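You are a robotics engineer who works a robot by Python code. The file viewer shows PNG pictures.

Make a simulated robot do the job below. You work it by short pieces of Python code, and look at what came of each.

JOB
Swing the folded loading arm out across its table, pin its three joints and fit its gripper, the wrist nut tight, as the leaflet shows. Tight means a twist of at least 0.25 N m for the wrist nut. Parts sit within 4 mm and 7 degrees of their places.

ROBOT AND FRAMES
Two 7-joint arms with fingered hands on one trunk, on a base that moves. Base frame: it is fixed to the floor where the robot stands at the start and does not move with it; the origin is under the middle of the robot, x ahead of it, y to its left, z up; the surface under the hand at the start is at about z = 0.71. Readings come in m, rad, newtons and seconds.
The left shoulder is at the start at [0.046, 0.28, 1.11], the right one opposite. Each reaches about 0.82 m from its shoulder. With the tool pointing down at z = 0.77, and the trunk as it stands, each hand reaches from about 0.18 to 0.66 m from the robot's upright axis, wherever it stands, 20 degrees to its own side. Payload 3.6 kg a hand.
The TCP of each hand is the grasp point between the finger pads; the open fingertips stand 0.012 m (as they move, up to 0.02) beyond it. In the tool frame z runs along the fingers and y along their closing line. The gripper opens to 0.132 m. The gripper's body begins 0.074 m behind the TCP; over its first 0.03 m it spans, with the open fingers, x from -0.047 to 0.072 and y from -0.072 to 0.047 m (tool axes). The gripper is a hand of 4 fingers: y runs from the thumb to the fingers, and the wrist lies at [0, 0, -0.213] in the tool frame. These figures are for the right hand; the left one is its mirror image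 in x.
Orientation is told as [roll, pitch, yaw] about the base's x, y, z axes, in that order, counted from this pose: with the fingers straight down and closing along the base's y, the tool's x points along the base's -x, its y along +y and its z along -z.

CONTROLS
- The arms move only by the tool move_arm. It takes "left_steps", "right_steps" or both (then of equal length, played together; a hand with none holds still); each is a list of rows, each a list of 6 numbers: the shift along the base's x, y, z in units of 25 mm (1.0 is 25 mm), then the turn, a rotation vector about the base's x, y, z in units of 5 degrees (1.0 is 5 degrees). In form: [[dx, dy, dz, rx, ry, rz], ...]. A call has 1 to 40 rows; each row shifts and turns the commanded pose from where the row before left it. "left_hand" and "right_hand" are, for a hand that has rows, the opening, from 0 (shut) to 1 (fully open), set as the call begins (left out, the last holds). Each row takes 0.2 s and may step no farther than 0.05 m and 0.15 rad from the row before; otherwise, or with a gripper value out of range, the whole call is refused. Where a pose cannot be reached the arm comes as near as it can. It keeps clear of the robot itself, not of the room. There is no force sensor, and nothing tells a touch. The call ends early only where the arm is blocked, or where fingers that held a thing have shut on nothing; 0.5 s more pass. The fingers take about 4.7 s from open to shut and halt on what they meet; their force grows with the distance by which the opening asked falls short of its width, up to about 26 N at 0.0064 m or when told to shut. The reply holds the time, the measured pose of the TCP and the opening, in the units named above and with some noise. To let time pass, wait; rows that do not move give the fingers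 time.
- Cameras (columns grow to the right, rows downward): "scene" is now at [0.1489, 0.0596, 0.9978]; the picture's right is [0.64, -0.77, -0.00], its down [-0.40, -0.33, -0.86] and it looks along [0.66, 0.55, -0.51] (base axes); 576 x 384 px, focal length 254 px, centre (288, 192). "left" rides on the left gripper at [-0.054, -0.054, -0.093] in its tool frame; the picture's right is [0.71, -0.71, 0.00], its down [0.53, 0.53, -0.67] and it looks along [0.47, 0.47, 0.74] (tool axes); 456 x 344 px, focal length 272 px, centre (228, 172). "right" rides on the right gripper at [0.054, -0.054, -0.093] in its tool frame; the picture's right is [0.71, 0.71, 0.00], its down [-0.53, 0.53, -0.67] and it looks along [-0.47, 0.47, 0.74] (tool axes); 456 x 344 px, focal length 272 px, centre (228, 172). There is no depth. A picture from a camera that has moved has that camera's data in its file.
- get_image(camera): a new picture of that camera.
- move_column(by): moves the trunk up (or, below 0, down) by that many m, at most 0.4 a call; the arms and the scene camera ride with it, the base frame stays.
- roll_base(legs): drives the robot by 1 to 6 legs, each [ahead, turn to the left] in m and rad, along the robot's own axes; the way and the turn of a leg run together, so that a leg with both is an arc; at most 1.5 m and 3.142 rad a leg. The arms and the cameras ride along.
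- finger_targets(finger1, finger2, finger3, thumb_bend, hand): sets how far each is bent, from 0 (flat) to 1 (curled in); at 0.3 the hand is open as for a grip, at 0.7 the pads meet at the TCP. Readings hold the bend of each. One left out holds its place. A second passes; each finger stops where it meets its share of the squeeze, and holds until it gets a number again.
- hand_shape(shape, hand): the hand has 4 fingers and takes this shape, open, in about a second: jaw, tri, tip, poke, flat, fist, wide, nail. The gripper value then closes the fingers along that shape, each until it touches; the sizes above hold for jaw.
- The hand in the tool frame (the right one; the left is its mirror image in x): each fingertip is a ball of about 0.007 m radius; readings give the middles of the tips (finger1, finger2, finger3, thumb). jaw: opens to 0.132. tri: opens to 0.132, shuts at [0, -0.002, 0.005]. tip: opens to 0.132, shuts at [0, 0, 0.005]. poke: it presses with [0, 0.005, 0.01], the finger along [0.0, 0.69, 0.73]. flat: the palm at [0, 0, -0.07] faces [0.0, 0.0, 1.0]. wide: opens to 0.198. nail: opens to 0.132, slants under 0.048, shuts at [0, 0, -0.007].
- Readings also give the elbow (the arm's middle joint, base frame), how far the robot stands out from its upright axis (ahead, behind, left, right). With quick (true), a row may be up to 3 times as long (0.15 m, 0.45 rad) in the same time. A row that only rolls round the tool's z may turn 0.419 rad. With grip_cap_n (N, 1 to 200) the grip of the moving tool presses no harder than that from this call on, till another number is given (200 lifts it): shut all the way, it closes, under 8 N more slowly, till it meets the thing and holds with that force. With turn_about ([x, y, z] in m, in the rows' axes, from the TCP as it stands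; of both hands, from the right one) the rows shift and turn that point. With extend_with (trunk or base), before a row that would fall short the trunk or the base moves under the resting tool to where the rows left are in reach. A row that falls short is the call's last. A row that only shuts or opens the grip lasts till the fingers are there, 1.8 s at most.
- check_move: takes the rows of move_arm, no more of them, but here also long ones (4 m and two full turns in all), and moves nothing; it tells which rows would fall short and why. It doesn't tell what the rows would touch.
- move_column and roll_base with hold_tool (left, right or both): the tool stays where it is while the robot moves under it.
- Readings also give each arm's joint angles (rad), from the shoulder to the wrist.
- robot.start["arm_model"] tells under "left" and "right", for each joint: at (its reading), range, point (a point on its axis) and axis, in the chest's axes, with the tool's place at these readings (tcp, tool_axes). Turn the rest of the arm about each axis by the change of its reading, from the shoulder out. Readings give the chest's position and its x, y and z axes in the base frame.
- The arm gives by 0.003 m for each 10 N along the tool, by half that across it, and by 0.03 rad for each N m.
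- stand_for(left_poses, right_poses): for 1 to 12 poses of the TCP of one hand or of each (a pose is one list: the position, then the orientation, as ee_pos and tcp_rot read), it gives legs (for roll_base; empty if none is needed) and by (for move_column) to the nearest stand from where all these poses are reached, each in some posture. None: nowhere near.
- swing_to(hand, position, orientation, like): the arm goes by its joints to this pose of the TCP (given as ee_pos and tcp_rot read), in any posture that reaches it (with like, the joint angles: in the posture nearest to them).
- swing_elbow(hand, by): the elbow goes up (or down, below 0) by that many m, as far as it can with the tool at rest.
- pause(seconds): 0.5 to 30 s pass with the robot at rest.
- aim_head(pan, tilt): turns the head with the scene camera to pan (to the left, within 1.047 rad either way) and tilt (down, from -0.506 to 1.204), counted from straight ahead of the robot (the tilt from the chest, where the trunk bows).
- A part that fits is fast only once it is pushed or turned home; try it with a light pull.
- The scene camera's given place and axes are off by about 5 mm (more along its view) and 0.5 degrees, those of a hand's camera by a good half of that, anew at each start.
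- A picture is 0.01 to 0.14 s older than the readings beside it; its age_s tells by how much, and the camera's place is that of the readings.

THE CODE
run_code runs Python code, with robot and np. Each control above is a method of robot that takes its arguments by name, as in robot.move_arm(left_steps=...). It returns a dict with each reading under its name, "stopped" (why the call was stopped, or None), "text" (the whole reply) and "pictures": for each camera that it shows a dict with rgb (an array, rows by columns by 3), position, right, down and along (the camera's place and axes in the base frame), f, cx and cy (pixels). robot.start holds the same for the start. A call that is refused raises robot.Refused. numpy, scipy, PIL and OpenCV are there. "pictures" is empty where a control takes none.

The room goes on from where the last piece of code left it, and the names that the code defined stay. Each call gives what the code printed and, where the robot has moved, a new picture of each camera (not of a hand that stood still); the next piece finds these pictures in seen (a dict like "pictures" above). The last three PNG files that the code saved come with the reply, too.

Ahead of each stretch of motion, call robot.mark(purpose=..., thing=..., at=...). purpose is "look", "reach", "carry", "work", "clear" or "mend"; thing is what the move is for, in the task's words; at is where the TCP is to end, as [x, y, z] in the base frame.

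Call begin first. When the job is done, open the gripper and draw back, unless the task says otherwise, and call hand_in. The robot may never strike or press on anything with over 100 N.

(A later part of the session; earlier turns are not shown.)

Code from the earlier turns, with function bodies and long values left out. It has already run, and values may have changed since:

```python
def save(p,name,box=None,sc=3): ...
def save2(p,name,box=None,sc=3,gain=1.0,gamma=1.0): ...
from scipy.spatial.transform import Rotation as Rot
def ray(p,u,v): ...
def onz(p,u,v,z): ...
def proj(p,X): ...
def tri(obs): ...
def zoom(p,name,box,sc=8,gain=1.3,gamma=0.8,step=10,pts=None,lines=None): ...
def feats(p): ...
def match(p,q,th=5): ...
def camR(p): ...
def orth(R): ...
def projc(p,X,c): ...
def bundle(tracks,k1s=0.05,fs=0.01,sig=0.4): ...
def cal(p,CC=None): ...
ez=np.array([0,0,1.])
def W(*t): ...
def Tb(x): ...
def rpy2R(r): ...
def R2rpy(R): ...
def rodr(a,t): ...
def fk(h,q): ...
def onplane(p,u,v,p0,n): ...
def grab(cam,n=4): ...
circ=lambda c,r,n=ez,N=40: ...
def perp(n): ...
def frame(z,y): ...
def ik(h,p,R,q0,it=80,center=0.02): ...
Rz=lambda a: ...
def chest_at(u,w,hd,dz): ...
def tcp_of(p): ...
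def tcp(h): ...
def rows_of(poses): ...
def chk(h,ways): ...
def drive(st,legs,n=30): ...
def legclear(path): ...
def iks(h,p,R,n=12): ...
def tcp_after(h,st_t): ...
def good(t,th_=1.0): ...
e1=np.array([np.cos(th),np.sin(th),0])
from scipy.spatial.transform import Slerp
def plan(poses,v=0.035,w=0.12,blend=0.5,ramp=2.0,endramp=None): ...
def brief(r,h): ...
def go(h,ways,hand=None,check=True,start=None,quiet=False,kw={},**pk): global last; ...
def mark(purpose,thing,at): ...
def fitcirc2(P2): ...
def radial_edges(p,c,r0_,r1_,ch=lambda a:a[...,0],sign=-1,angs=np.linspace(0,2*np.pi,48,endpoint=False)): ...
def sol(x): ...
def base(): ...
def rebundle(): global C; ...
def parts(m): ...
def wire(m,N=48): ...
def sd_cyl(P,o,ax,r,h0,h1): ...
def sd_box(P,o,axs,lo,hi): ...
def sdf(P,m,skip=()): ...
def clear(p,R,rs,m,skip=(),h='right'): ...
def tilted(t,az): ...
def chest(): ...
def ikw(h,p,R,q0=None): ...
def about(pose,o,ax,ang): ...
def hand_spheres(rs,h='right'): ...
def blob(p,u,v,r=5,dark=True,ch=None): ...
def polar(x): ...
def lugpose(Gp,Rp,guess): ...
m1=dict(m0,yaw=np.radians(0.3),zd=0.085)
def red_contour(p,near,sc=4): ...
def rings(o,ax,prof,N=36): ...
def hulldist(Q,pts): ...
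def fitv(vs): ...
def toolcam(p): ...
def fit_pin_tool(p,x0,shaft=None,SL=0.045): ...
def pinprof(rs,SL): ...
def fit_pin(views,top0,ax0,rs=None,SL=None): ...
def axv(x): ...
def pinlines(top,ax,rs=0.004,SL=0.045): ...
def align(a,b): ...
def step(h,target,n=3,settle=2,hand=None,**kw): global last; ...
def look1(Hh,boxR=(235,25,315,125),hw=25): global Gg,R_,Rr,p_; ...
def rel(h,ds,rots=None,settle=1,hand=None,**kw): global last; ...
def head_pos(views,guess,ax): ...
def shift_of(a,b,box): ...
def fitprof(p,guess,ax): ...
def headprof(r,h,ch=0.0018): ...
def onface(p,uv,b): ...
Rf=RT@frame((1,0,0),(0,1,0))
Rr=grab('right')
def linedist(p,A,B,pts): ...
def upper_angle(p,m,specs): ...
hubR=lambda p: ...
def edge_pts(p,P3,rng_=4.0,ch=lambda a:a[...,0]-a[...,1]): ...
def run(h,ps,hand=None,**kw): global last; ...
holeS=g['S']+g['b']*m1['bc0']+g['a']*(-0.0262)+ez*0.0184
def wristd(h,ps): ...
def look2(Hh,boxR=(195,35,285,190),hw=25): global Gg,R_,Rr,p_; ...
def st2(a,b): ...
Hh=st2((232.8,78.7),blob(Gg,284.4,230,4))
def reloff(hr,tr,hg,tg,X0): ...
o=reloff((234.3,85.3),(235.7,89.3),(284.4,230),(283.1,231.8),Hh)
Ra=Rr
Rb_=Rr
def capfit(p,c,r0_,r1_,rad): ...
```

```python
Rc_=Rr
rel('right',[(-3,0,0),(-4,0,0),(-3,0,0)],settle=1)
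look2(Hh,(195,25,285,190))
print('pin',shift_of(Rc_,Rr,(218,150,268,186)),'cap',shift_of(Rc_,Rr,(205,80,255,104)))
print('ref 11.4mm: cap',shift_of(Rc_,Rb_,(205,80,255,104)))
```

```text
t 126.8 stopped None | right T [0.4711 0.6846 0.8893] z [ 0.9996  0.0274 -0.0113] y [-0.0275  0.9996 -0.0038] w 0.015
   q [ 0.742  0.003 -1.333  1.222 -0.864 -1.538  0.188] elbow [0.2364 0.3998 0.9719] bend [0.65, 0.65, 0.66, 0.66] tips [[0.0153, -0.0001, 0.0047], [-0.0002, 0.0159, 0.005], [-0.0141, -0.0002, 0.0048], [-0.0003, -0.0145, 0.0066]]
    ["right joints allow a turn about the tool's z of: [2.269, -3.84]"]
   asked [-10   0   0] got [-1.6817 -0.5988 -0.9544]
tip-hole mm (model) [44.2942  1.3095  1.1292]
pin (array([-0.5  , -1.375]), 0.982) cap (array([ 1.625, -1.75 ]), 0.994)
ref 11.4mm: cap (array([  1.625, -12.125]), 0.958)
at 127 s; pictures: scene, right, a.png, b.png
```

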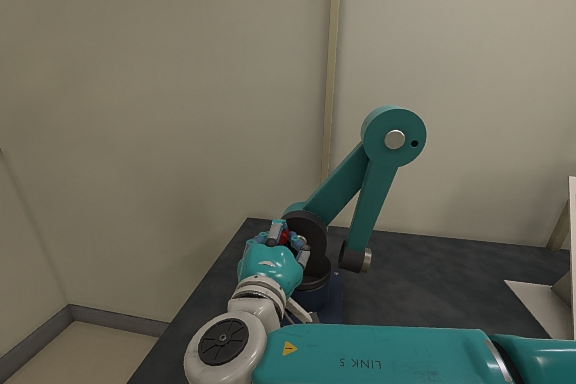

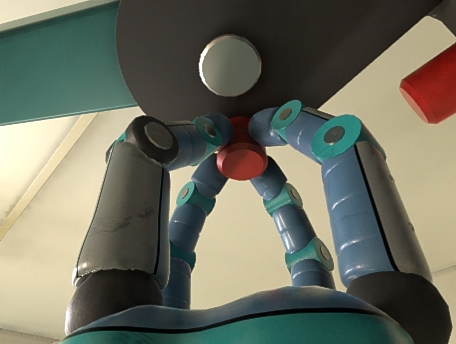

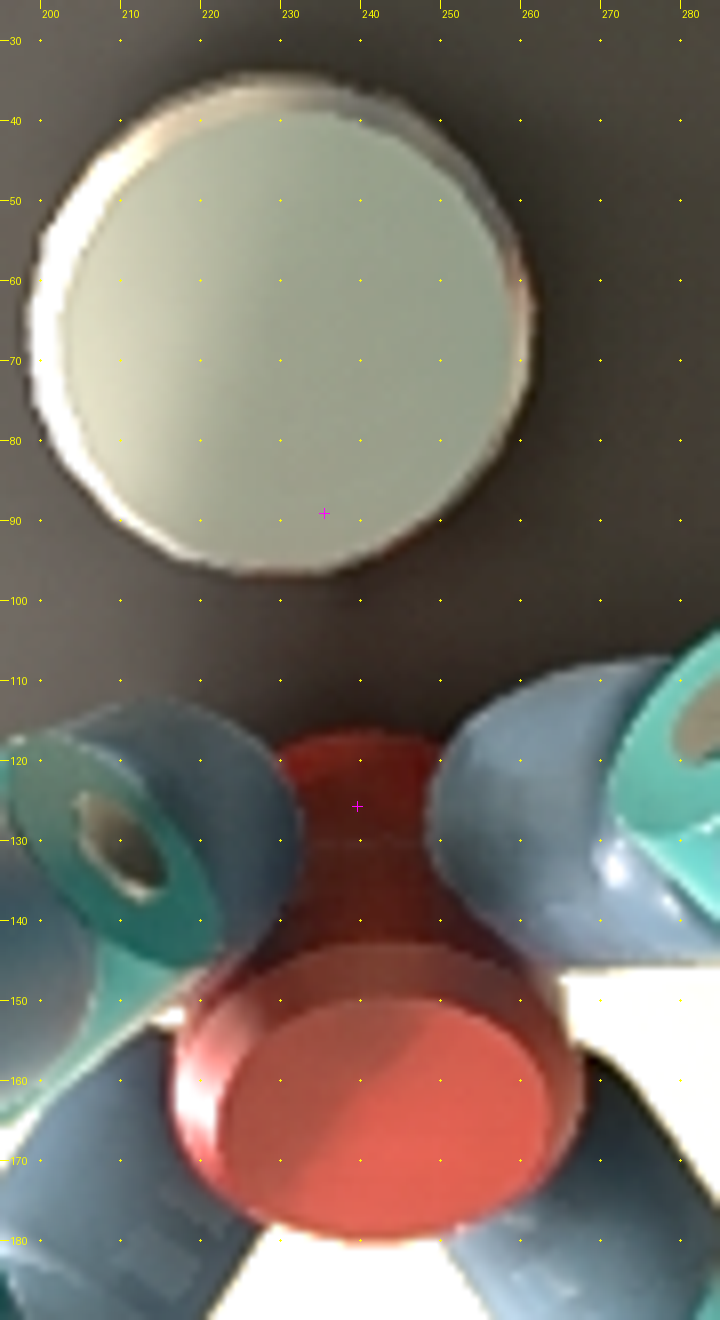

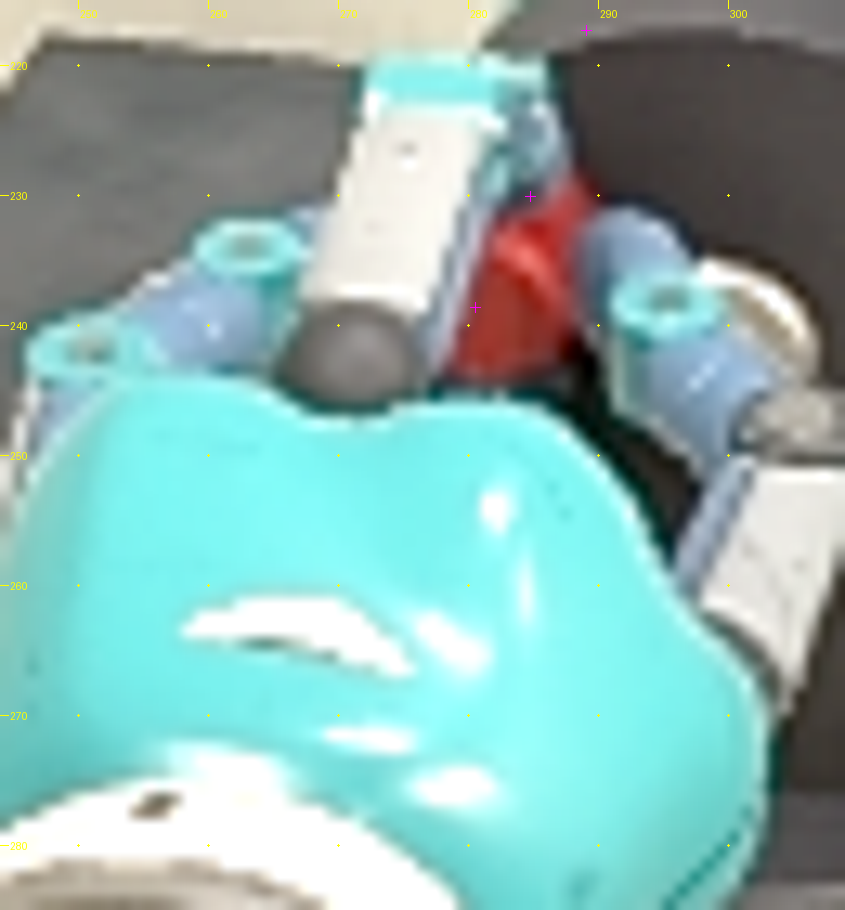

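```python
Rd_=Rr
rel('right',[(-1,0,0),(-1,0,0)],settle=1)
Rr=grab('right',8)
print('pin',shift_of(Rd_,Rr,(218,150,268,186)),'cap',shift_of(Rd_,Rr,(205,80,255,104)),'pin vs free',shift_of(Ra,Rr,(218,150,268,184)))
```

```text
t 127.9 stopped None | right T [0.4711 0.6835 0.8895] z [ 0.9995  0.0281 -0.0121] y [-0.0281  0.9996 -0.0016] w 0.0149
   q [ 0.74   0.003 -1.335  1.225 -0.866 -1.539  0.187] elbow [0.2368 0.4003 0.972 ] bend [0.65, 0.65, 0.66, 0.66] tips [[0.0153, -0.0001, 0.0047], [0.0004, 0.0146, 0.0047], [-0.0141, -0.0002, 0.0048], [0.0001, -0.013, 0.0054]]
    ["right joints allow a turn about the tool's z of: [2.269, -3.84]"]
   asked [-2  0  0] got [-0.0198 -1.0699  0.1442]
pin (array([0.125, 0.125]), 0.997) cap (array([ 0.75, -0.75]), 0.994) pin vs free (array([0.125, 0.625]), 0.989)
at 128 s; pictures: scene
```

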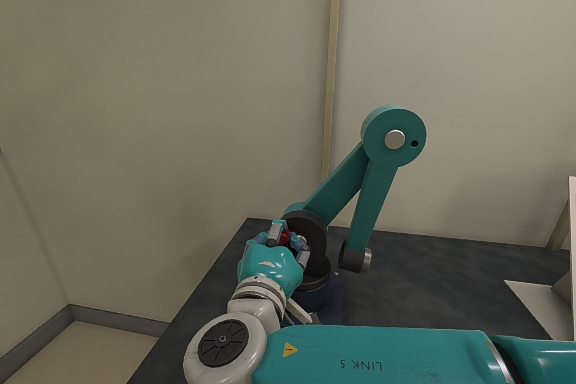

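```python
rel('right',[(3,0.3,0),(3.5,0.3,0),(2.5,0,0)],settle=0)
Re_=grab('right',4);print('seated vs first press: pin',shift_of(Rc_,Re_,(218,150,268,186)),'cap',shift_of(Rc_,Re_,(205,80,255,104)))
p_,R_=tcp('right')
mark('clear','pin for the shoulder',p_-e1*0.04)
last=robot.move_arm(right_steps=[[0]*6],right_hand=0.32);brief(last,'right')
Rf_=grab('right',4)
m2=dict(m1,sh=np.radians(35),fa=np.radians(-100.3));g2=parts(m2)
Rb0=rodr(e1,np.radians(55))@Rf;pb0=g2['E']+g2['df']*0.142+g2['b']*(-0.0275)
print(clear(pb0,Rb0,(0.047,)*4,m2))
p_,R_=tcp('right')
ways=[(p_-e1*0.04,R_),(pb0-e1*0.065+W(0,0.03,0),Rb0),(pb0-e1*0.04,Rb0)]
ps=plan([(p_,R_)]+ways,v=0.025,blend=0.5,ramp=1.5)
print(wristd('right',ps),min(clear(p,R,(0.047,)*4,m2)[0] for p,R in ps))
print(chk('right',ways+[(pb0,Rb0)]+[about((pb0,Rb0),g2['E'],g2['b'],np.radians(-a)) for a in range(10,111,10)]).split('\n')[0])
mark('reach','forearm of the loading arm',pb0)
run('right',ps,hand=0.6)
R24=grab('right');G16=grab('scene',8)
zoom(cal(R24),'a.png',(60,0,420,260),3.5,1.2,lines=[v for k,v in wire(m2).items() if k.startswith(('bb','sl'))])
zoom(cal(G16),'b.png',(240,190,400,320),7,2,0.7,lines=[circ(holeS-e1*(0.028-h),r,e1) for h,r in headprof(0.0108,0.028)])
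```

```text
t 129.0 stopped None | right T [0.473  0.6859 0.89  ] z [ 0.9995  0.0279 -0.0126] y [-0.0279  0.9996 -0.0019] w 0.0153
   q [ 0.745  0.    -1.33   1.208 -0.862 -1.527  0.195] elbow [0.2405 0.4004 0.9735] bend [0.65, 0.65, 0.67, 0.66] tips [[0.0153, -0.0001, 0.0047], [0.0004, 0.0146, 0.0047], [-0.0127, -0.0001, 0.0039], [0.0005, -0.013, 0.0057]]
    ["right joints allow a turn about the tool's z of: [2.269, -3.84]"]
   asked [9.  0.6 0. ] got [1.9286 2.4377 0.5328]
seated vs first press: pin (array([ 0.   , -0.125]), 0.997) cap (array([ 0.375, -0.25 ]), 0.997)
t 130.5 stopped None | right T [0.4783 0.6851 0.8885] z [ 0.9996  0.0276 -0.0103] y [-0.0276  0.9996 -0.0026] w 0.0431
   q [ 0.752  0.    -1.325  1.194 -0.86  -1.517  0.201] elbow [0.2389 0.3995 0.9763] bend [0.57, 0.57, 0.57, 0.57] tips [[0.0288, 0.0001, 0.0053], [-0.0003, 0.0274, 0.005], [-0.0278, -0.0002, 0.0056], [-0.0007, -0.0281, 0.0057]]
    ["right joints allow a turn about the tool's z of: [2.269, -3.84]"]
[(-0.0006, 'cheek', 0), (0.0018, 'sleeve', 3), (0.007, 'fore', 0)]
(np.float64(0.441), np.float64(0.533)) (0.0028, 'cheek', 3)
every row is in reach
t 133.6 stopped None | right T [0.466  0.5583 0.9095] z [ 1.      0.0024 -0.003 ] y [0.0011 0.5735 0.8192] w 0.0792
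   q [ 0.496  0.347 -1.189  1.726 -1.007 -1.496  0.977] elbow [0.2178 0.2733 0.9445] bend [0.46, 0.46, 0.46, 0.46] tips [[0.046, -0.0003, 0.0049], [0.0004, 0.0465, 0.0053], [-0.047, 0.0004, 0.0052], [0.0008, -0.0461, 0.0044]]
    ["right joints allow a turn about the tool's z of: [2.269, -5.236]"]
   rows 13 err mm [ 1.6292 -0.709   0.484 ] deg [0.0027 0.171  0.1359]
at 134 s; pictures: scene, right, a.png, b.png
```

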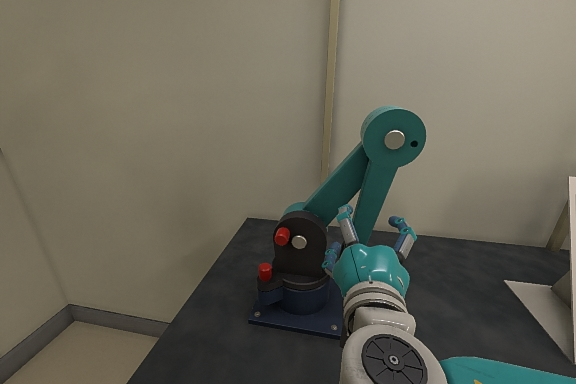

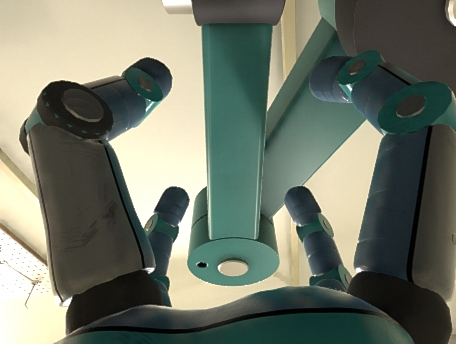

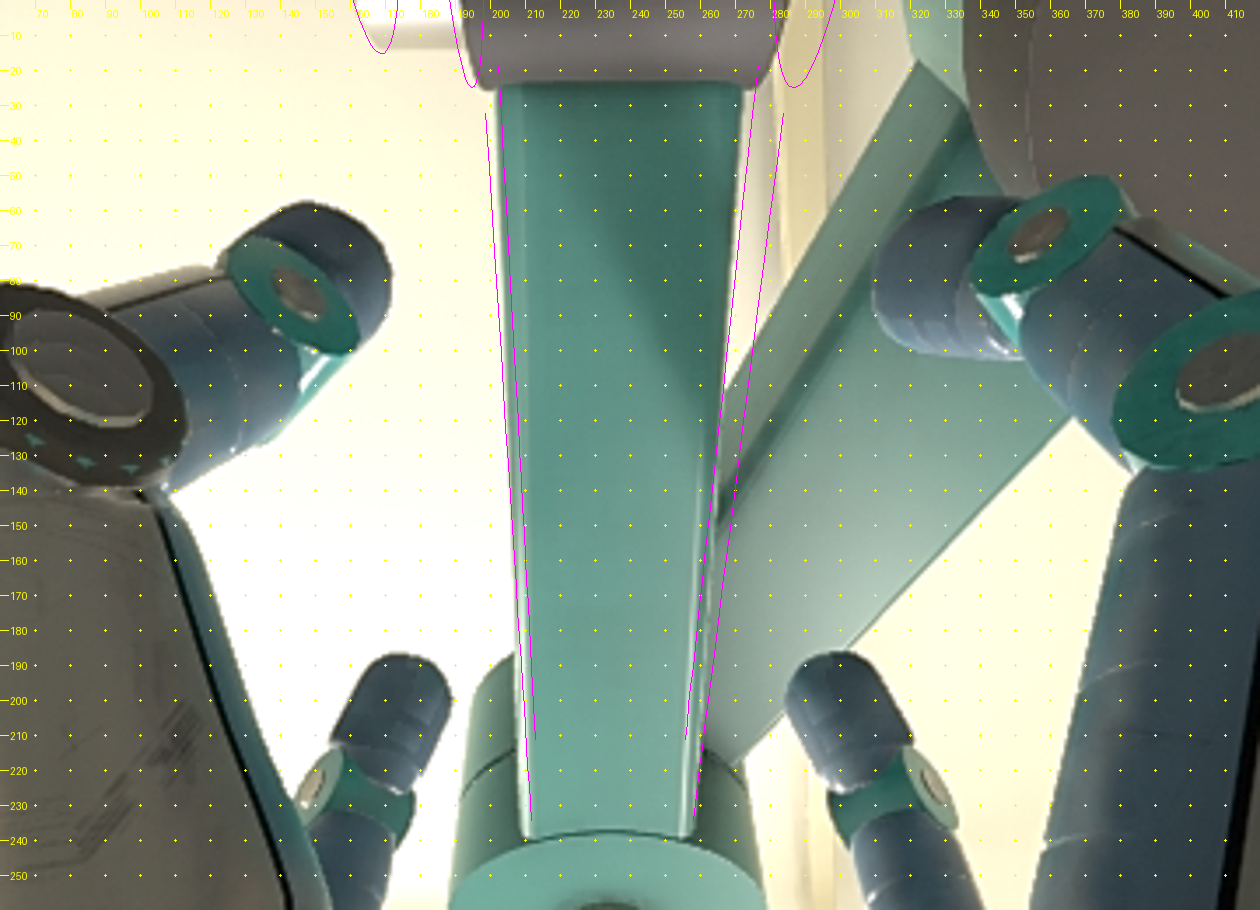

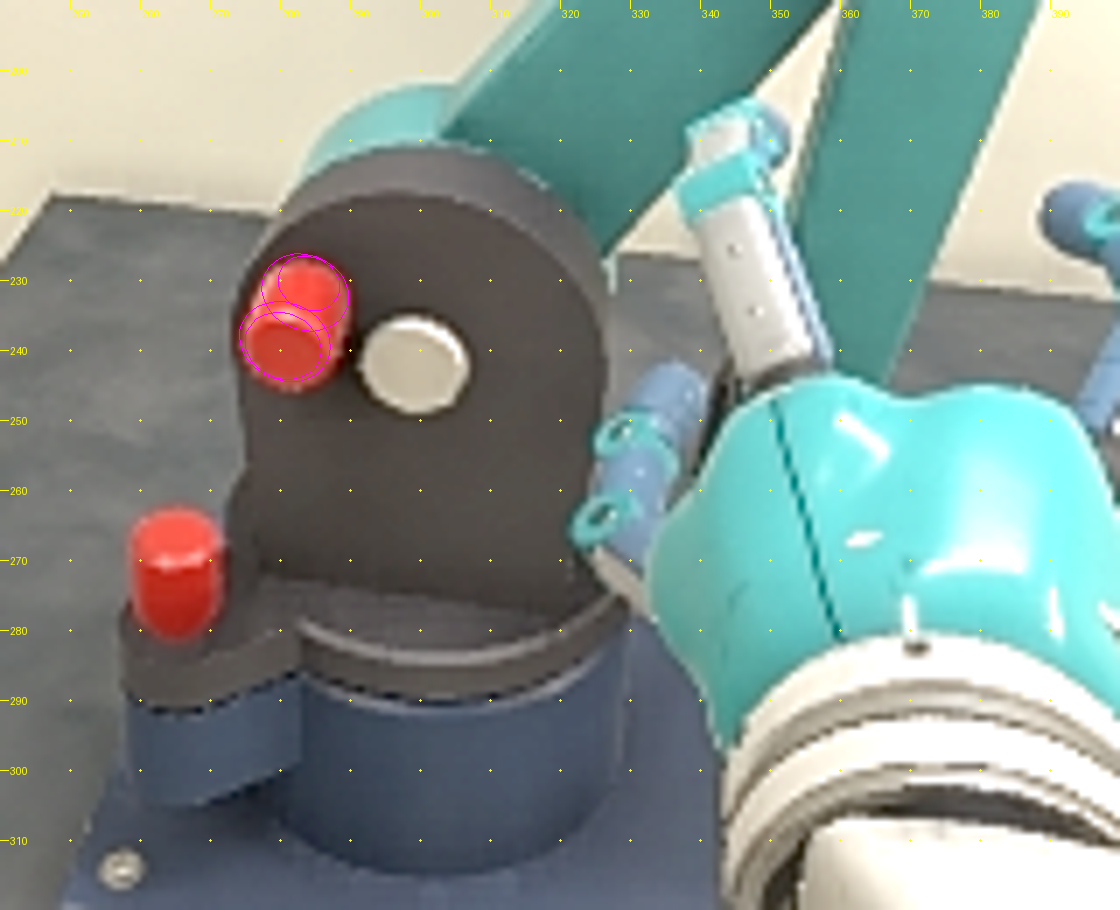

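```python
m2.update(wf=0.0165,sl0=-0.0178,sl1=0.0185)
pb1=g2['E']+g2['df']*0.133+g2['b']*(-0.028)+g2['nf']*0.001
print(clear(pb1,Rb0,(0.04,)*4,m2))
go('right',[(pb1-e1*0.02,Rb0),(pb1,Rb0)],hand=0.5,start=(pb0-e1*0.04,Rb0),v=0.015,blend=0.3)
last=robot.move_arm(right_steps=[[0]*6],right_hand=0.0,grip_cap_n=16);brief(last,'right')
R25=grab('right')
assert 0.03<last['right_gripper_width']<0.06
grip2=(pb1,Rb0)
mark('work','forearm of the loading arm',about(grip2,g2['E'],g2['b'],np.radians(-100))[0])
go('right',[about(grip2,g2['E'],g2['b'],np.radians(-a)) for a in np.linspace(3,96,32)],start=grip2,v=0.014,w=0.1,blend=0,ramp=3)
R26=grab('right');G17=grab('scene',10)
m3=dict(m2,fa=np.radians(-5))
zoom(cal(G17),'a.png',(340,80,576,260),5,1.5,0.7,lines=wire(m3).values())
```

```text
[(0.0026, 'fore', 0), (0.0086, 'cheek', 0), (0.0109, 'upper', 1)]
t 135.1 stopped None | right T [0.5036 0.5554 0.9182] z [ 1.      0.0008 -0.0029] y [0.002  0.5722 0.8201] w 0.0661
   q [ 0.557  0.37  -1.145  1.67  -0.939 -1.436  0.998] elbow [0.2353 0.2726 0.9579] bend [0.5, 0.5, 0.5, 0.5] tips [[0.0403, 0.0005, 0.0046], [-0.0003, 0.0403, 0.0054], [-0.0389, 0.0003, 0.0051], [0.0002, -0.0402, 0.0051]]
    ["right joints allow a turn about the tool's z of: [2.269, -5.236]"]
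   rows 5 err mm [-0.2515 -0.9618  0.4936] deg [0.0954 0.1665 0.043 ]
t 136.8 stopped None | right T [0.5042 0.5558 0.9181] z [ 1.      0.0013 -0.0027] y [0.0015 0.5724 0.8199] w 0.0467
   q [ 0.559  0.37  -1.145  1.669 -0.939 -1.435  0.998] elbow [0.2353 0.2726 0.9579] bend [0.57, 0.56, 0.57, 0.57] tips [[0.0291, 0.0, 0.0058], [0.0003, 0.0308, 0.0052], [-0.0283, 0.0003, 0.0041], [-0.0001, -0.0281, 0.0046]]
    ["right joints allow a turn about the tool's z of: [2.269, -5.236]"]
t 141.3 stopped None | right T [0.5047 0.4021 1.0376] z [ 1.     -0.001  -0.0012] y [-0.      0.757  -0.6534] w 0.0457
   q [ 0.84   1.058 -1.344  2.288 -0.548 -1.637 -0.52 ] elbow [0.2859 0.1217 1.1146] bend [0.56, 0.55, 0.58, 0.57] tips [[0.0294, 0.0005, 0.0052], [0.0003, 0.0308, 0.0052], [-0.0283, 0.0003, 0.0041], [0.0, -0.0263, 0.0043]]
    ["right joints allow a turn about the tool's z of: [5.061, -3.491]"]
   rows 20 err mm [ 0.0029  1.2167 -2.1077] deg [ 0.2023  0.3653 -0.3855]
at 141 s; pictures: scene, right, a.png
```

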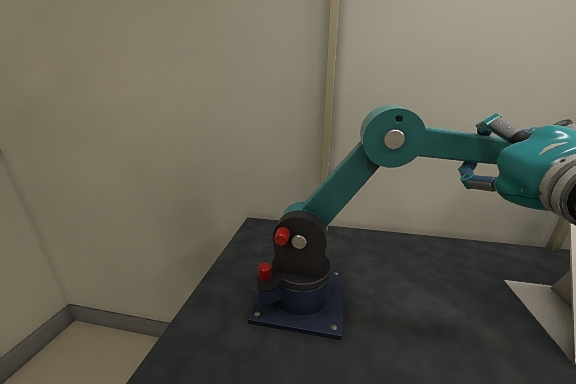

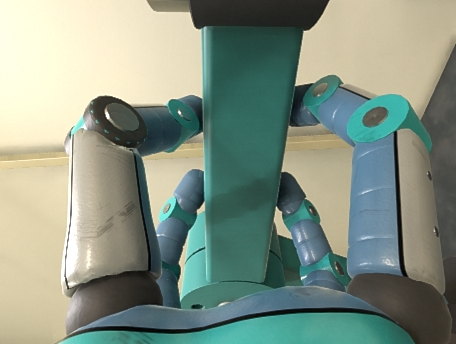

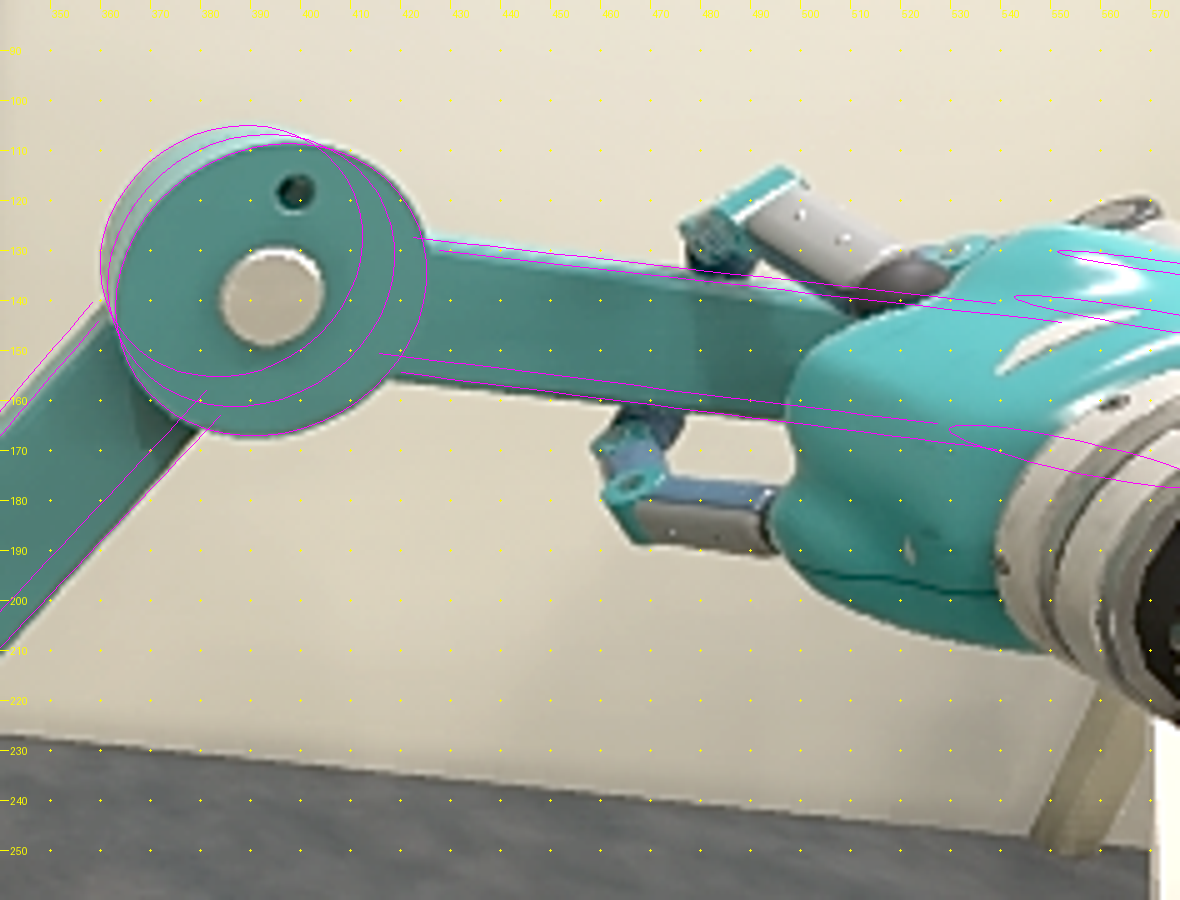

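```python
def fore_angle(Gp,fa):
    capE=onface(Gp,blob(Gp,*proj(cal(Gp),g2['E']+g2['b']*(-0.0405))[0],13,dark=False,ch=lambda a:a[...,0]),-0.0405)
    g_=parts(dict(m2,fa=np.radians(fa)))
    hE=onface(Gp,blob(Gp,*proj(cal(Gp),g_['E']+g_['b']*(-0.038)+g_['nf']*0.027)[0],6),-0.038)
    out=[]
    for sg,b_ in [(1,m2['bb1']),(-1,m2['bb0'])]:
        P3=[g_['E']+g_['b']*b_+sg*g_['nf']*0.017+g_['df']*t for t in np.linspace(0.045,0.095,20)]
        Q=np.array([onface(Gp,uv,b_) for uv in edge_pts(Gp,P3)]);out.append(np.polyfit(Q[:,0]-capE[0]-0.07,Q[:,1]-capE[1],1))
    k=np.mean(out,0)
    print('upper',np.degrees(np.arctan2(capE[0]-0.0005,capE[1]-0.0002)),'by hole',-np.degrees(np.arctan2(*(hE-capE))),'by slope',np.degrees(np.arctan(k[0])),'by offset',np.degrees(np.arctan2(k[1],0.07)))
fore_angle(G17,-5)
ang2=96
go('right',[about(grip2,g2['E'],g2['b'],np.radians(-101))],start=about(grip2,g2['E'],g2['b'],np.radians(-96)),v=0.005,blend=0,ramp=1.5);ang2=101
G18=grab('scene',10);fore_angle(G18,0)
m3=dict(m2,fa=0.0);g3=parts(m3)
zoom(cal(G18),'a.png',(340,80,576,200),5,1.5,0.7,lines=wire(m3).values())
```

```text
upper 34.991043063941284 by hole -4.54796188760033 by slope -5.143515405701368 by offset -5.544860746272949
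t 142.6 stopped None | right T [0.5047 0.4014 1.0494] z [1.     0.0022 0.0009] y [-0.0009  0.6974 -0.7167] w 0.0458
   q [ 0.888  1.08  -1.368  2.314 -0.513 -1.653 -0.597] elbow [0.2924 0.1199 1.1243] bend [0.56, 0.55, 0.58, 0.57] tips [[0.0294, 0.0005, 0.0052], [0.0003, 0.0308, 0.0052], [-0.0283, 0.0003, 0.0041], [0.0, -0.0263, 0.0043]]
    ["right joints allow a turn about the tool's z of: [5.236, -3.316]"]
   rows 4 err mm [-0.0015  0.8034 -1.9013] deg [ 0.2195  0.2438 -0.2306]
upper 34.91797917555996 by hole 0.4172098021732565 by slope 0.13639345919267074 by offset -0.45750419656147934
at 143 s; pictures: scene, right, a.png
```

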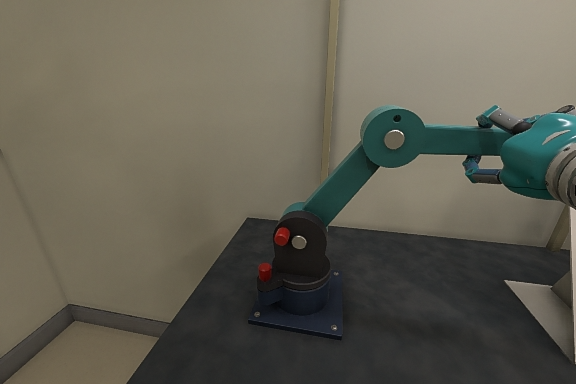

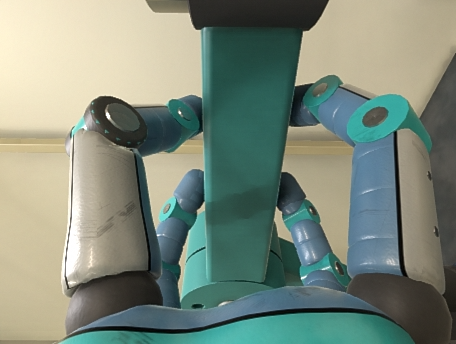

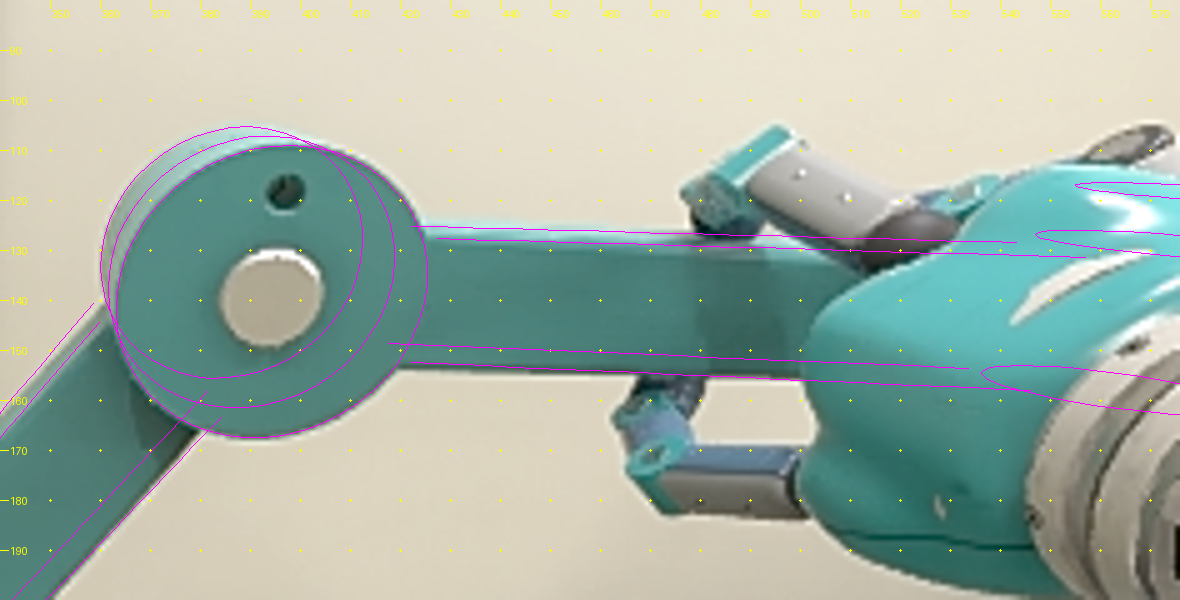

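```python
cur=about(grip2,g2['E'],g2['b'],np.radians(-ang2))
mark('clear','forearm of the loading arm',cur[0]-e1*0.035)
last=robot.move_arm(right_steps=[[0]*6],right_hand=0.5);brief(last,'right')
G19=grab('scene',10);fore_angle(G19,0)
print(shift_of(G18,G19,(425,118,460,162)))
Rp3=tilted(0,-45);pp3=W(0.3908,0.1088,0.7825)
mid=Slerp([0,1],Rot.from_matrix([cur[1],Rp3]))
ways3=[(cur[0]-e1*0.035,cur[1]),(W(0.45,0.36,0.93),mid(0.15).as_matrix()),(W(0.42,0.24,0.865),mid(0.65).as_matrix()),(pp3+W(0,0.012,0.075),Rp3),(pp3+[0,0,0.04],Rp3)]
ps=plan([cur]+ways3,v=0.035,blend=0.5)
print(wristd('right',ps),[clear(p,R,(0.04,)*4,m3)[0][:2] for p,R in ps])
def gripper_clear(p,R,r):
    S_=hand_spheres((r,)*4);P=p+S_[:,:3]@R.T;o=W(0.3917,0.0463,0.76)
    return (np.minimum(sd_cyl(P,o,ez,0.02,0,0.043),sd_cyl(P,o,ez,0.008,0,0.074))-S_[:,3]).min()
print([gripper_clear(pp3+[0,0,z],Rp3,0.026) for z in [0,0.01,0.02,0.04]])
```

```text
t 144.1 stopped None | right T [0.5036 0.4005 1.0515] z [1.     0.0025 0.0068] y [ 0.0031  0.6934 -0.7206] w 0.0657
   q [ 0.888  1.082 -1.372  2.311 -0.52  -1.651 -0.6  ] elbow [0.2924 0.1199 1.1243] bend [0.5, 0.5, 0.5, 0.5] tips [[0.0401, 0.0001, 0.004], [-0.0001, 0.0399, 0.005], [-0.0402, 0.0006, 0.0061], [-0.0001, -0.0404, 0.0068]]
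    ["right joints allow a turn about the tool's z of: [5.236, -3.316]"]
upper 34.89218658132588 by hole 0.7488562570572923 by slope 0.08376372716334053 by offset -0.4956603222142873
(array([-0.75 ,  0.125]), 0.995)
(np.float64(0.281), np.float64(0.433)) [(0.0006, 'fore'), (0.0011, 'fore'), (0.0102, 'fore'), (0.0175, 'fore'), (0.0242, 'fore'), (0.0476, 'fore'), (0.0638, 'fore'), (0.0695, 'fore'), (0.07, 'sleeve'), (0.0695, 'sleeve'), (0.0693, 'sleeve'), (0.0728, 'sleeve'), (0.0803, 'sleeve'), (0.0798, 'rack'), (0.0736, 'rack'), (0.0709, 'rack'), (0.072, 'rack'), (0.074, 'rack'), (0.0762, 'rack'), (0.0785, 'rack'), (0.0808, 'rack'), (0.0752, 'rack'), (0.0563, 'rack'), (0.0485, 'rack')]
[np.float64(0.014597701087136134), np.float64(0.014918849569264024), np.float64(0.01730241900923872), np.float64(0.023047790853597466)]
at 144 s; pictures: scene, right
```

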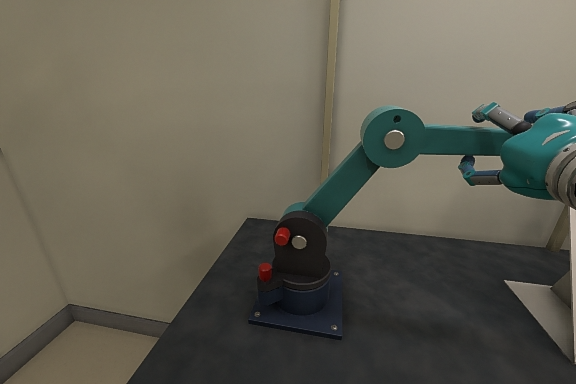

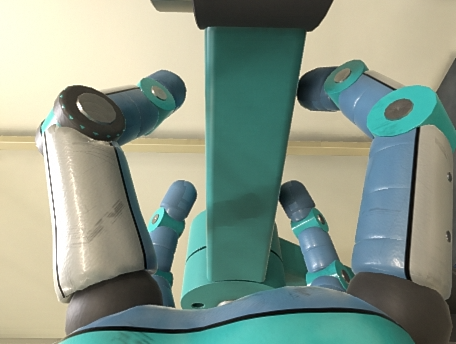

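```python
rel('right',[(-1,0,-3)],settle=0)
G20=grab('scene',10);sft=shift_of(G19,G20,(425,118,460,162));print(sft);fore_angle(G20,0)
assert abs(sft[0][1])<0.4
cur2=(cur[0]+W(-0.001,0,-0.003),cur[1])
mark('reach','pin for the elbow',pp3)
ways3[0]=(cur2[0]-e1*0.034,cur[1])
ps=plan([cur2]+ways3,v=0.035,blend=0.5)
run('right',ps[:7])
run('right',ps[6:],hand=0.3)
R27=grab('right');G21=grab('scene',10);fore_angle(G21,0)
zoom(cal(R27),'a.png',(130,20,350,200),5,1.0,1.0,lines=[circ(W(0.3908,0.1088,0.789)-ez*h,r) for h,r in headprof(0.0108,0.028)])
zoom(cal(G21),'b.png',(340,80,576,200),5,1.5,0.7,lines=wire(m3).values())
```

```text
t 144.8 stopped None | right T [0.5037 0.401  1.0482] z [1.     0.0041 0.0062] y [ 0.0016  0.693  -0.7209] w 0.0657
   q [ 0.883  1.077 -1.375  2.306 -0.529 -1.649 -0.595] elbow [0.2875 0.1208 1.125 ] bend [0.5, 0.5, 0.5, 0.5] tips [[0.0401, 0.0001, 0.004], [-0.0001, 0.0399, 0.005], [-0.0402, 0.0006, 0.0061], [-0.0001, -0.0404, 0.0068]]
    ["right joints allow a turn about the tool's z of: [5.236, -3.316]"]
   asked [-1  0 -3] got [ 0.0637  0.5136 -3.3924]
(array([0.375, 0.   ]), 1.0)
upper 34.89004552897727 by hole 0.6078704680857601 by slope 0.13694679783742245 by offset -0.48834243063143656
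t 146.5 stopped None | right T [0.4514 0.3573 0.9307] z [ 0.9599 -0.1762 -0.2179] y [ 0.0243  0.827  -0.5617] w 0.0657
   q [ 0.621  0.986 -1.374  2.25  -0.536 -1.773 -0.349] elbow [0.2493 0.1159 1.0589] bend [0.5, 0.5, 0.5, 0.5] tips [[0.0401, 0.0001, 0.004], [-0.0001, 0.0399, 0.005], [-0.0402, 0.0006, 0.0061], [-0.0001, -0.0404, 0.0068]]
    ["right joints allow a turn about the tool's z of: [4.538, -3.665]"]
   rows 6 err mm [2.3372 1.7387 0.9781] deg [0.0897 0.1357 0.0219]
t 150.4 stopped None | right T [0.3914 0.108  0.8236] z [ 0.0012  0.0019 -1.    ] y [0.7093 0.7049 0.0022] w 0.0391
   q [ 0.162  1.501 -0.614  1.744  1.412 -1.115 -0.297] elbow [0.1502 0.011  1.1703] bend [0.58, 0.58, 0.58, 0.58] tips [[0.0277, -0.0001, 0.0053], [0.0, 0.0279, 0.0049], [-0.0269, 0.0001, 0.0045], [0.0002, -0.0272, 0.0059]]
    ["right joints allow a turn about the tool's z of: [3.316, -2.618]"]
   rows 17 err mm [ 0.5545 -0.7633  1.0945] deg [ 0.1074 -0.0704 -0.1758]
upper 34.92603738441929 by hole 0.8213925042600618 by slope -0.09484227465201223 by offset -0.4030554277544271
at 150 s; pictures: scene, right, a.png, b.png
```

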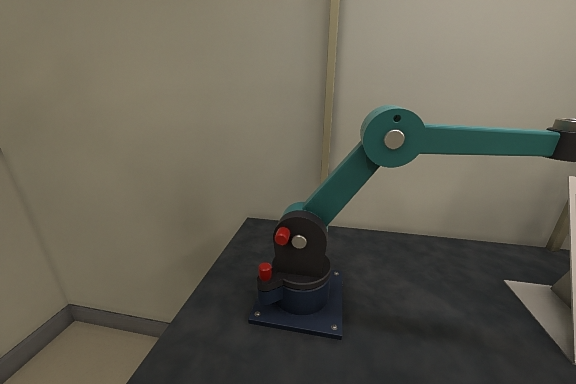

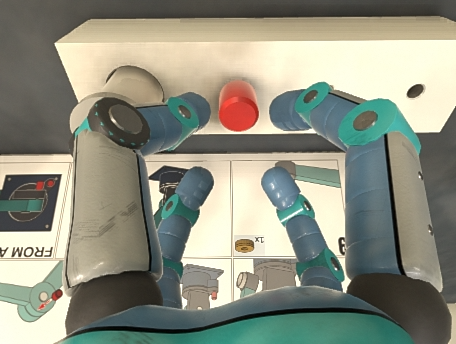

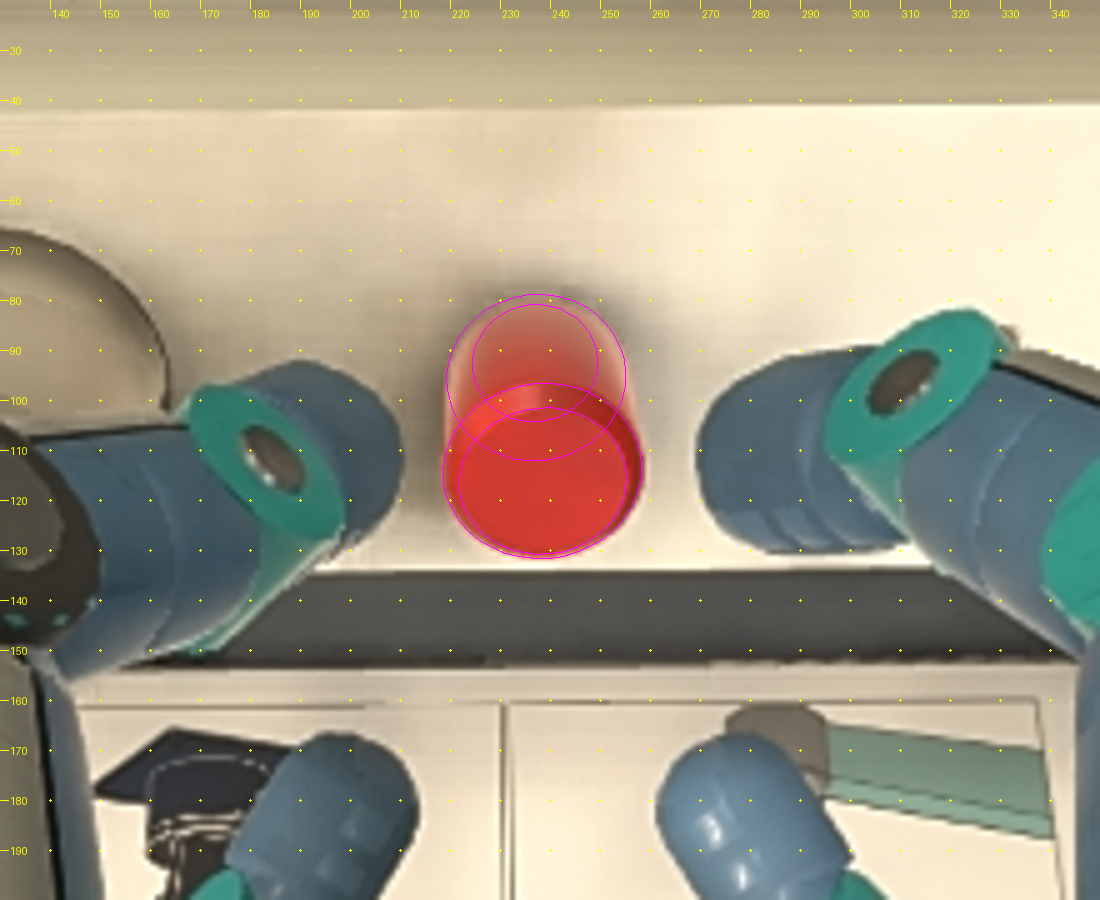

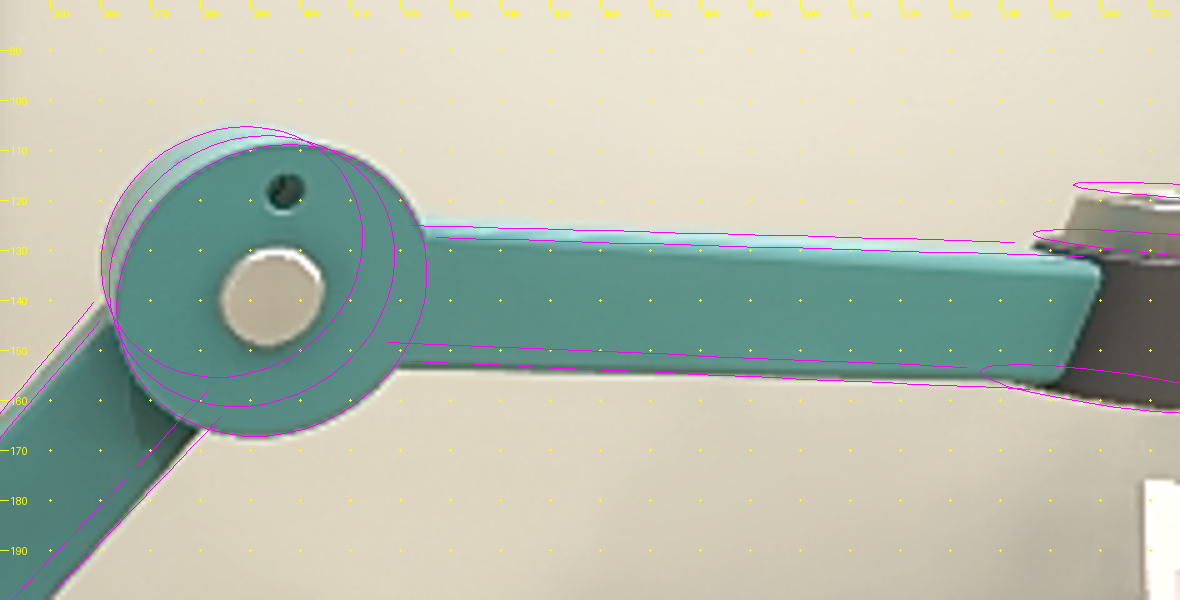

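```python
go('right',[(pp3,Rp3)],start=(pp3+[0,0,0.04],Rp3),v=0.016,ramp=1.5)
last=robot.move_arm(right_steps=[[0]*6],right_hand=0.0,grip_cap_n=20);brief(last,'right')
assert 0.010<last['right_gripper_width']<0.023
holeE=onplane(cal(G21),*blob(G21,397,118,6)[:2],g3['c']+g3['b']*(-0.038),g3['b']);print(Tb(holeE))
mark('carry','pin for the elbow',holeE-e1*0.022)
go('right',[(pp3+[0,0,0.065],Rp3)],start=(pp3,Rp3),v=0.015,ramp=2,endramp=1)
R28=grab('right')
last=robot.move_column(by=0.15);brief(last,'right')
R29=grab('right');G22=grab('scene',8)
tip_t=np.array([0,0,0.068]);top_t=np.array([0,0,-0.0045])
pre=(holeE-e1*0.02-Rf@tip_t,Rf)
ways=[(W(0.385,0.27,1.0),tilted(18,-25)),(W(0.375,0.46,1.03),tilted(60,0)),(pre[0]-e1*0.015,Rf),pre]
ps=plan([tcp('right')]+ways,v=0.035,blend=0.7,ramp=1.5,endramp=3)
print(wristd('right',ps),min(clear(p,R,(0.015,)*4,m3)[0] for p,R in ps),min(min(v[0] for v in sdf((p+R@tip_t)[None],m3).values()) for p,R in ps))
print(robot.check_move(right_steps=rows_of(ps))['text'])
```

```text
t 151.7 stopped None | right T [0.3919 0.109  0.7822] z [ 0.0024  0.0006 -1.    ] y [0.7096 0.7046 0.0021] w 0.0391
   q [ 0.171  1.398 -0.66   1.66   1.333 -1.086 -0.312] elbow [0.1531 0.0228 1.1348] bend [0.58, 0.58, 0.58, 0.58] tips [[0.0277, -0.0001, 0.0053], [0.0, 0.0279, 0.0049], [-0.0269, 0.0001, 0.0045], [0.0002, -0.0272, 0.0059]]
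    ["right joints allow a turn about the tool's z of: [5.236, -2.618]"]
   rows 4 err mm [ 1.1273  0.2103 -0.3115] deg [ 0.0325 -0.1402 -0.1988]
t 153.4 stopped None | right T [0.3913 0.1079 0.7817] z [ 0.0013  0.0008 -1.    ] y [0.7103 0.7039 0.0015] w 0.0157
   q [ 0.171  1.396 -0.661  1.658  1.333 -1.086 -0.314] elbow [0.1539 0.02   1.14  ] bend [0.65, 0.64, 0.67, 0.66] tips [[0.0138, 0.0, 0.005], [0.0002, 0.0168, 0.0052], [-0.013, 0.0004, 0.0049], [0.0001, -0.0118, 0.0043]]
    ["right joints allow a turn about the tool's z of: [5.236, -2.618]"]
[0.494  0.5334 1.0762]
t 155.1 stopped None | right T [0.3911 0.1091 0.8494] z [ 0.0015  0.0021 -1.    ] y [0.7096 0.7046 0.0026] w 0.0158
   q [ 0.178  1.567 -0.614  1.789  1.464 -1.122 -0.284] elbow [0.1477 0.0112 1.1923] bend [0.65, 0.64, 0.67, 0.66] tips [[0.0138, 0.0, 0.005], [0.0002, 0.0168, 0.0052], [-0.013, 0.0004, 0.0049], [0.0001, -0.0118, 0.0043]]
    ["right joints allow a turn about the tool's z of: [3.316, -2.618]"]
   rows 6 err mm [0.3137 0.313  1.9162] deg [ 0.1207 -0.0865 -0.1988]
t 157.5 stopped None | right T [0.3913 0.1098 0.9965] z [ 0.0006  0.002  -1.    ] y [0.7082 0.706  0.0018] w 0.0156
   q [ 0.115  1.504 -0.51   1.77   1.421 -1.189 -0.298] elbow [0.1418 0.0114 1.3196] bend [0.65, 0.64, 0.67, 0.66] tips [[0.0138, 0.0, 0.005], [0.0002, 0.0168, 0.0052], [-0.013, 0.0004, 0.0049], [0.0001, -0.0118, 0.0043]]
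(np.float64(0.281), np.float64(0.425)) (0.074, 'sleeve', 2) 0.01999972584494853
every row is in reach
right fingertips at the last pose, as now bent (base frame): [[0.284, 0.61, 1.063], [0.28, 0.626, 1.078], [0.284, 0.61, 1.091], [0.287, 0.599, 1.078]]
at 158 s; pictures: scene, right, left
```

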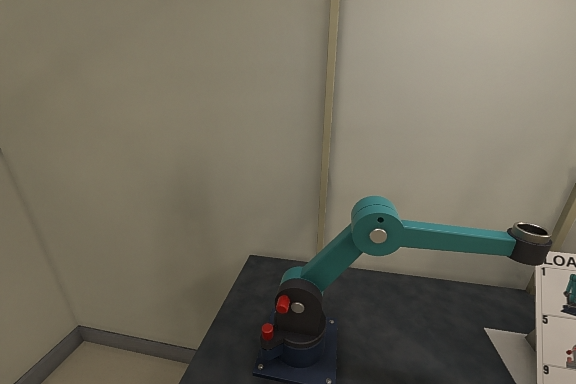

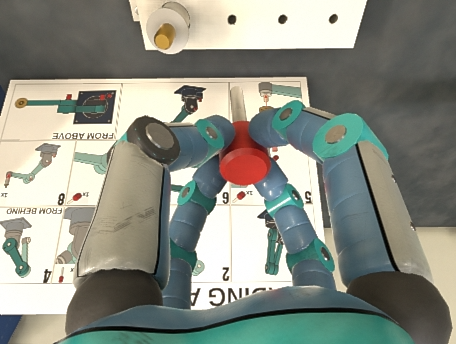

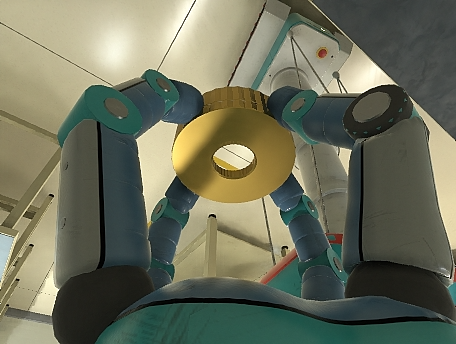

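```python
run('right',ps)
look2(holeE)
zoom(R29,'c.png',(0,75,130,200),8,1.0,1.0)
```

```text
t 161.8 stopped None | right T [0.4066 0.532  1.0785] z [ 1.      0.0028 -0.0016] y [-0.0027  1.      0.002 ] w 0.0151
   q [ 0.48   0.443 -1.339  1.958 -1.021 -1.691 -0.019] elbow [0.2159 0.2422 1.1005] bend [0.65, 0.65, 0.66, 0.66] tips [[0.0138, 0.0, 0.005], [0.0002, 0.0168, 0.0052], [-0.013, 0.0004, 0.0049], [0.0001, -0.0118, 0.0043]]
    ["right joints allow a turn about the tool's z of: [3.142, -3.142]"]
   rows 19 err mm [ 0.6767 -1.3724  2.2214] deg [0.1136 0.093  0.1576]
tip-hole mm (model) [-19.3237  -1.1853   2.1113]
at 162 s; pictures: scene, right, a.png, b.png, c.png
```

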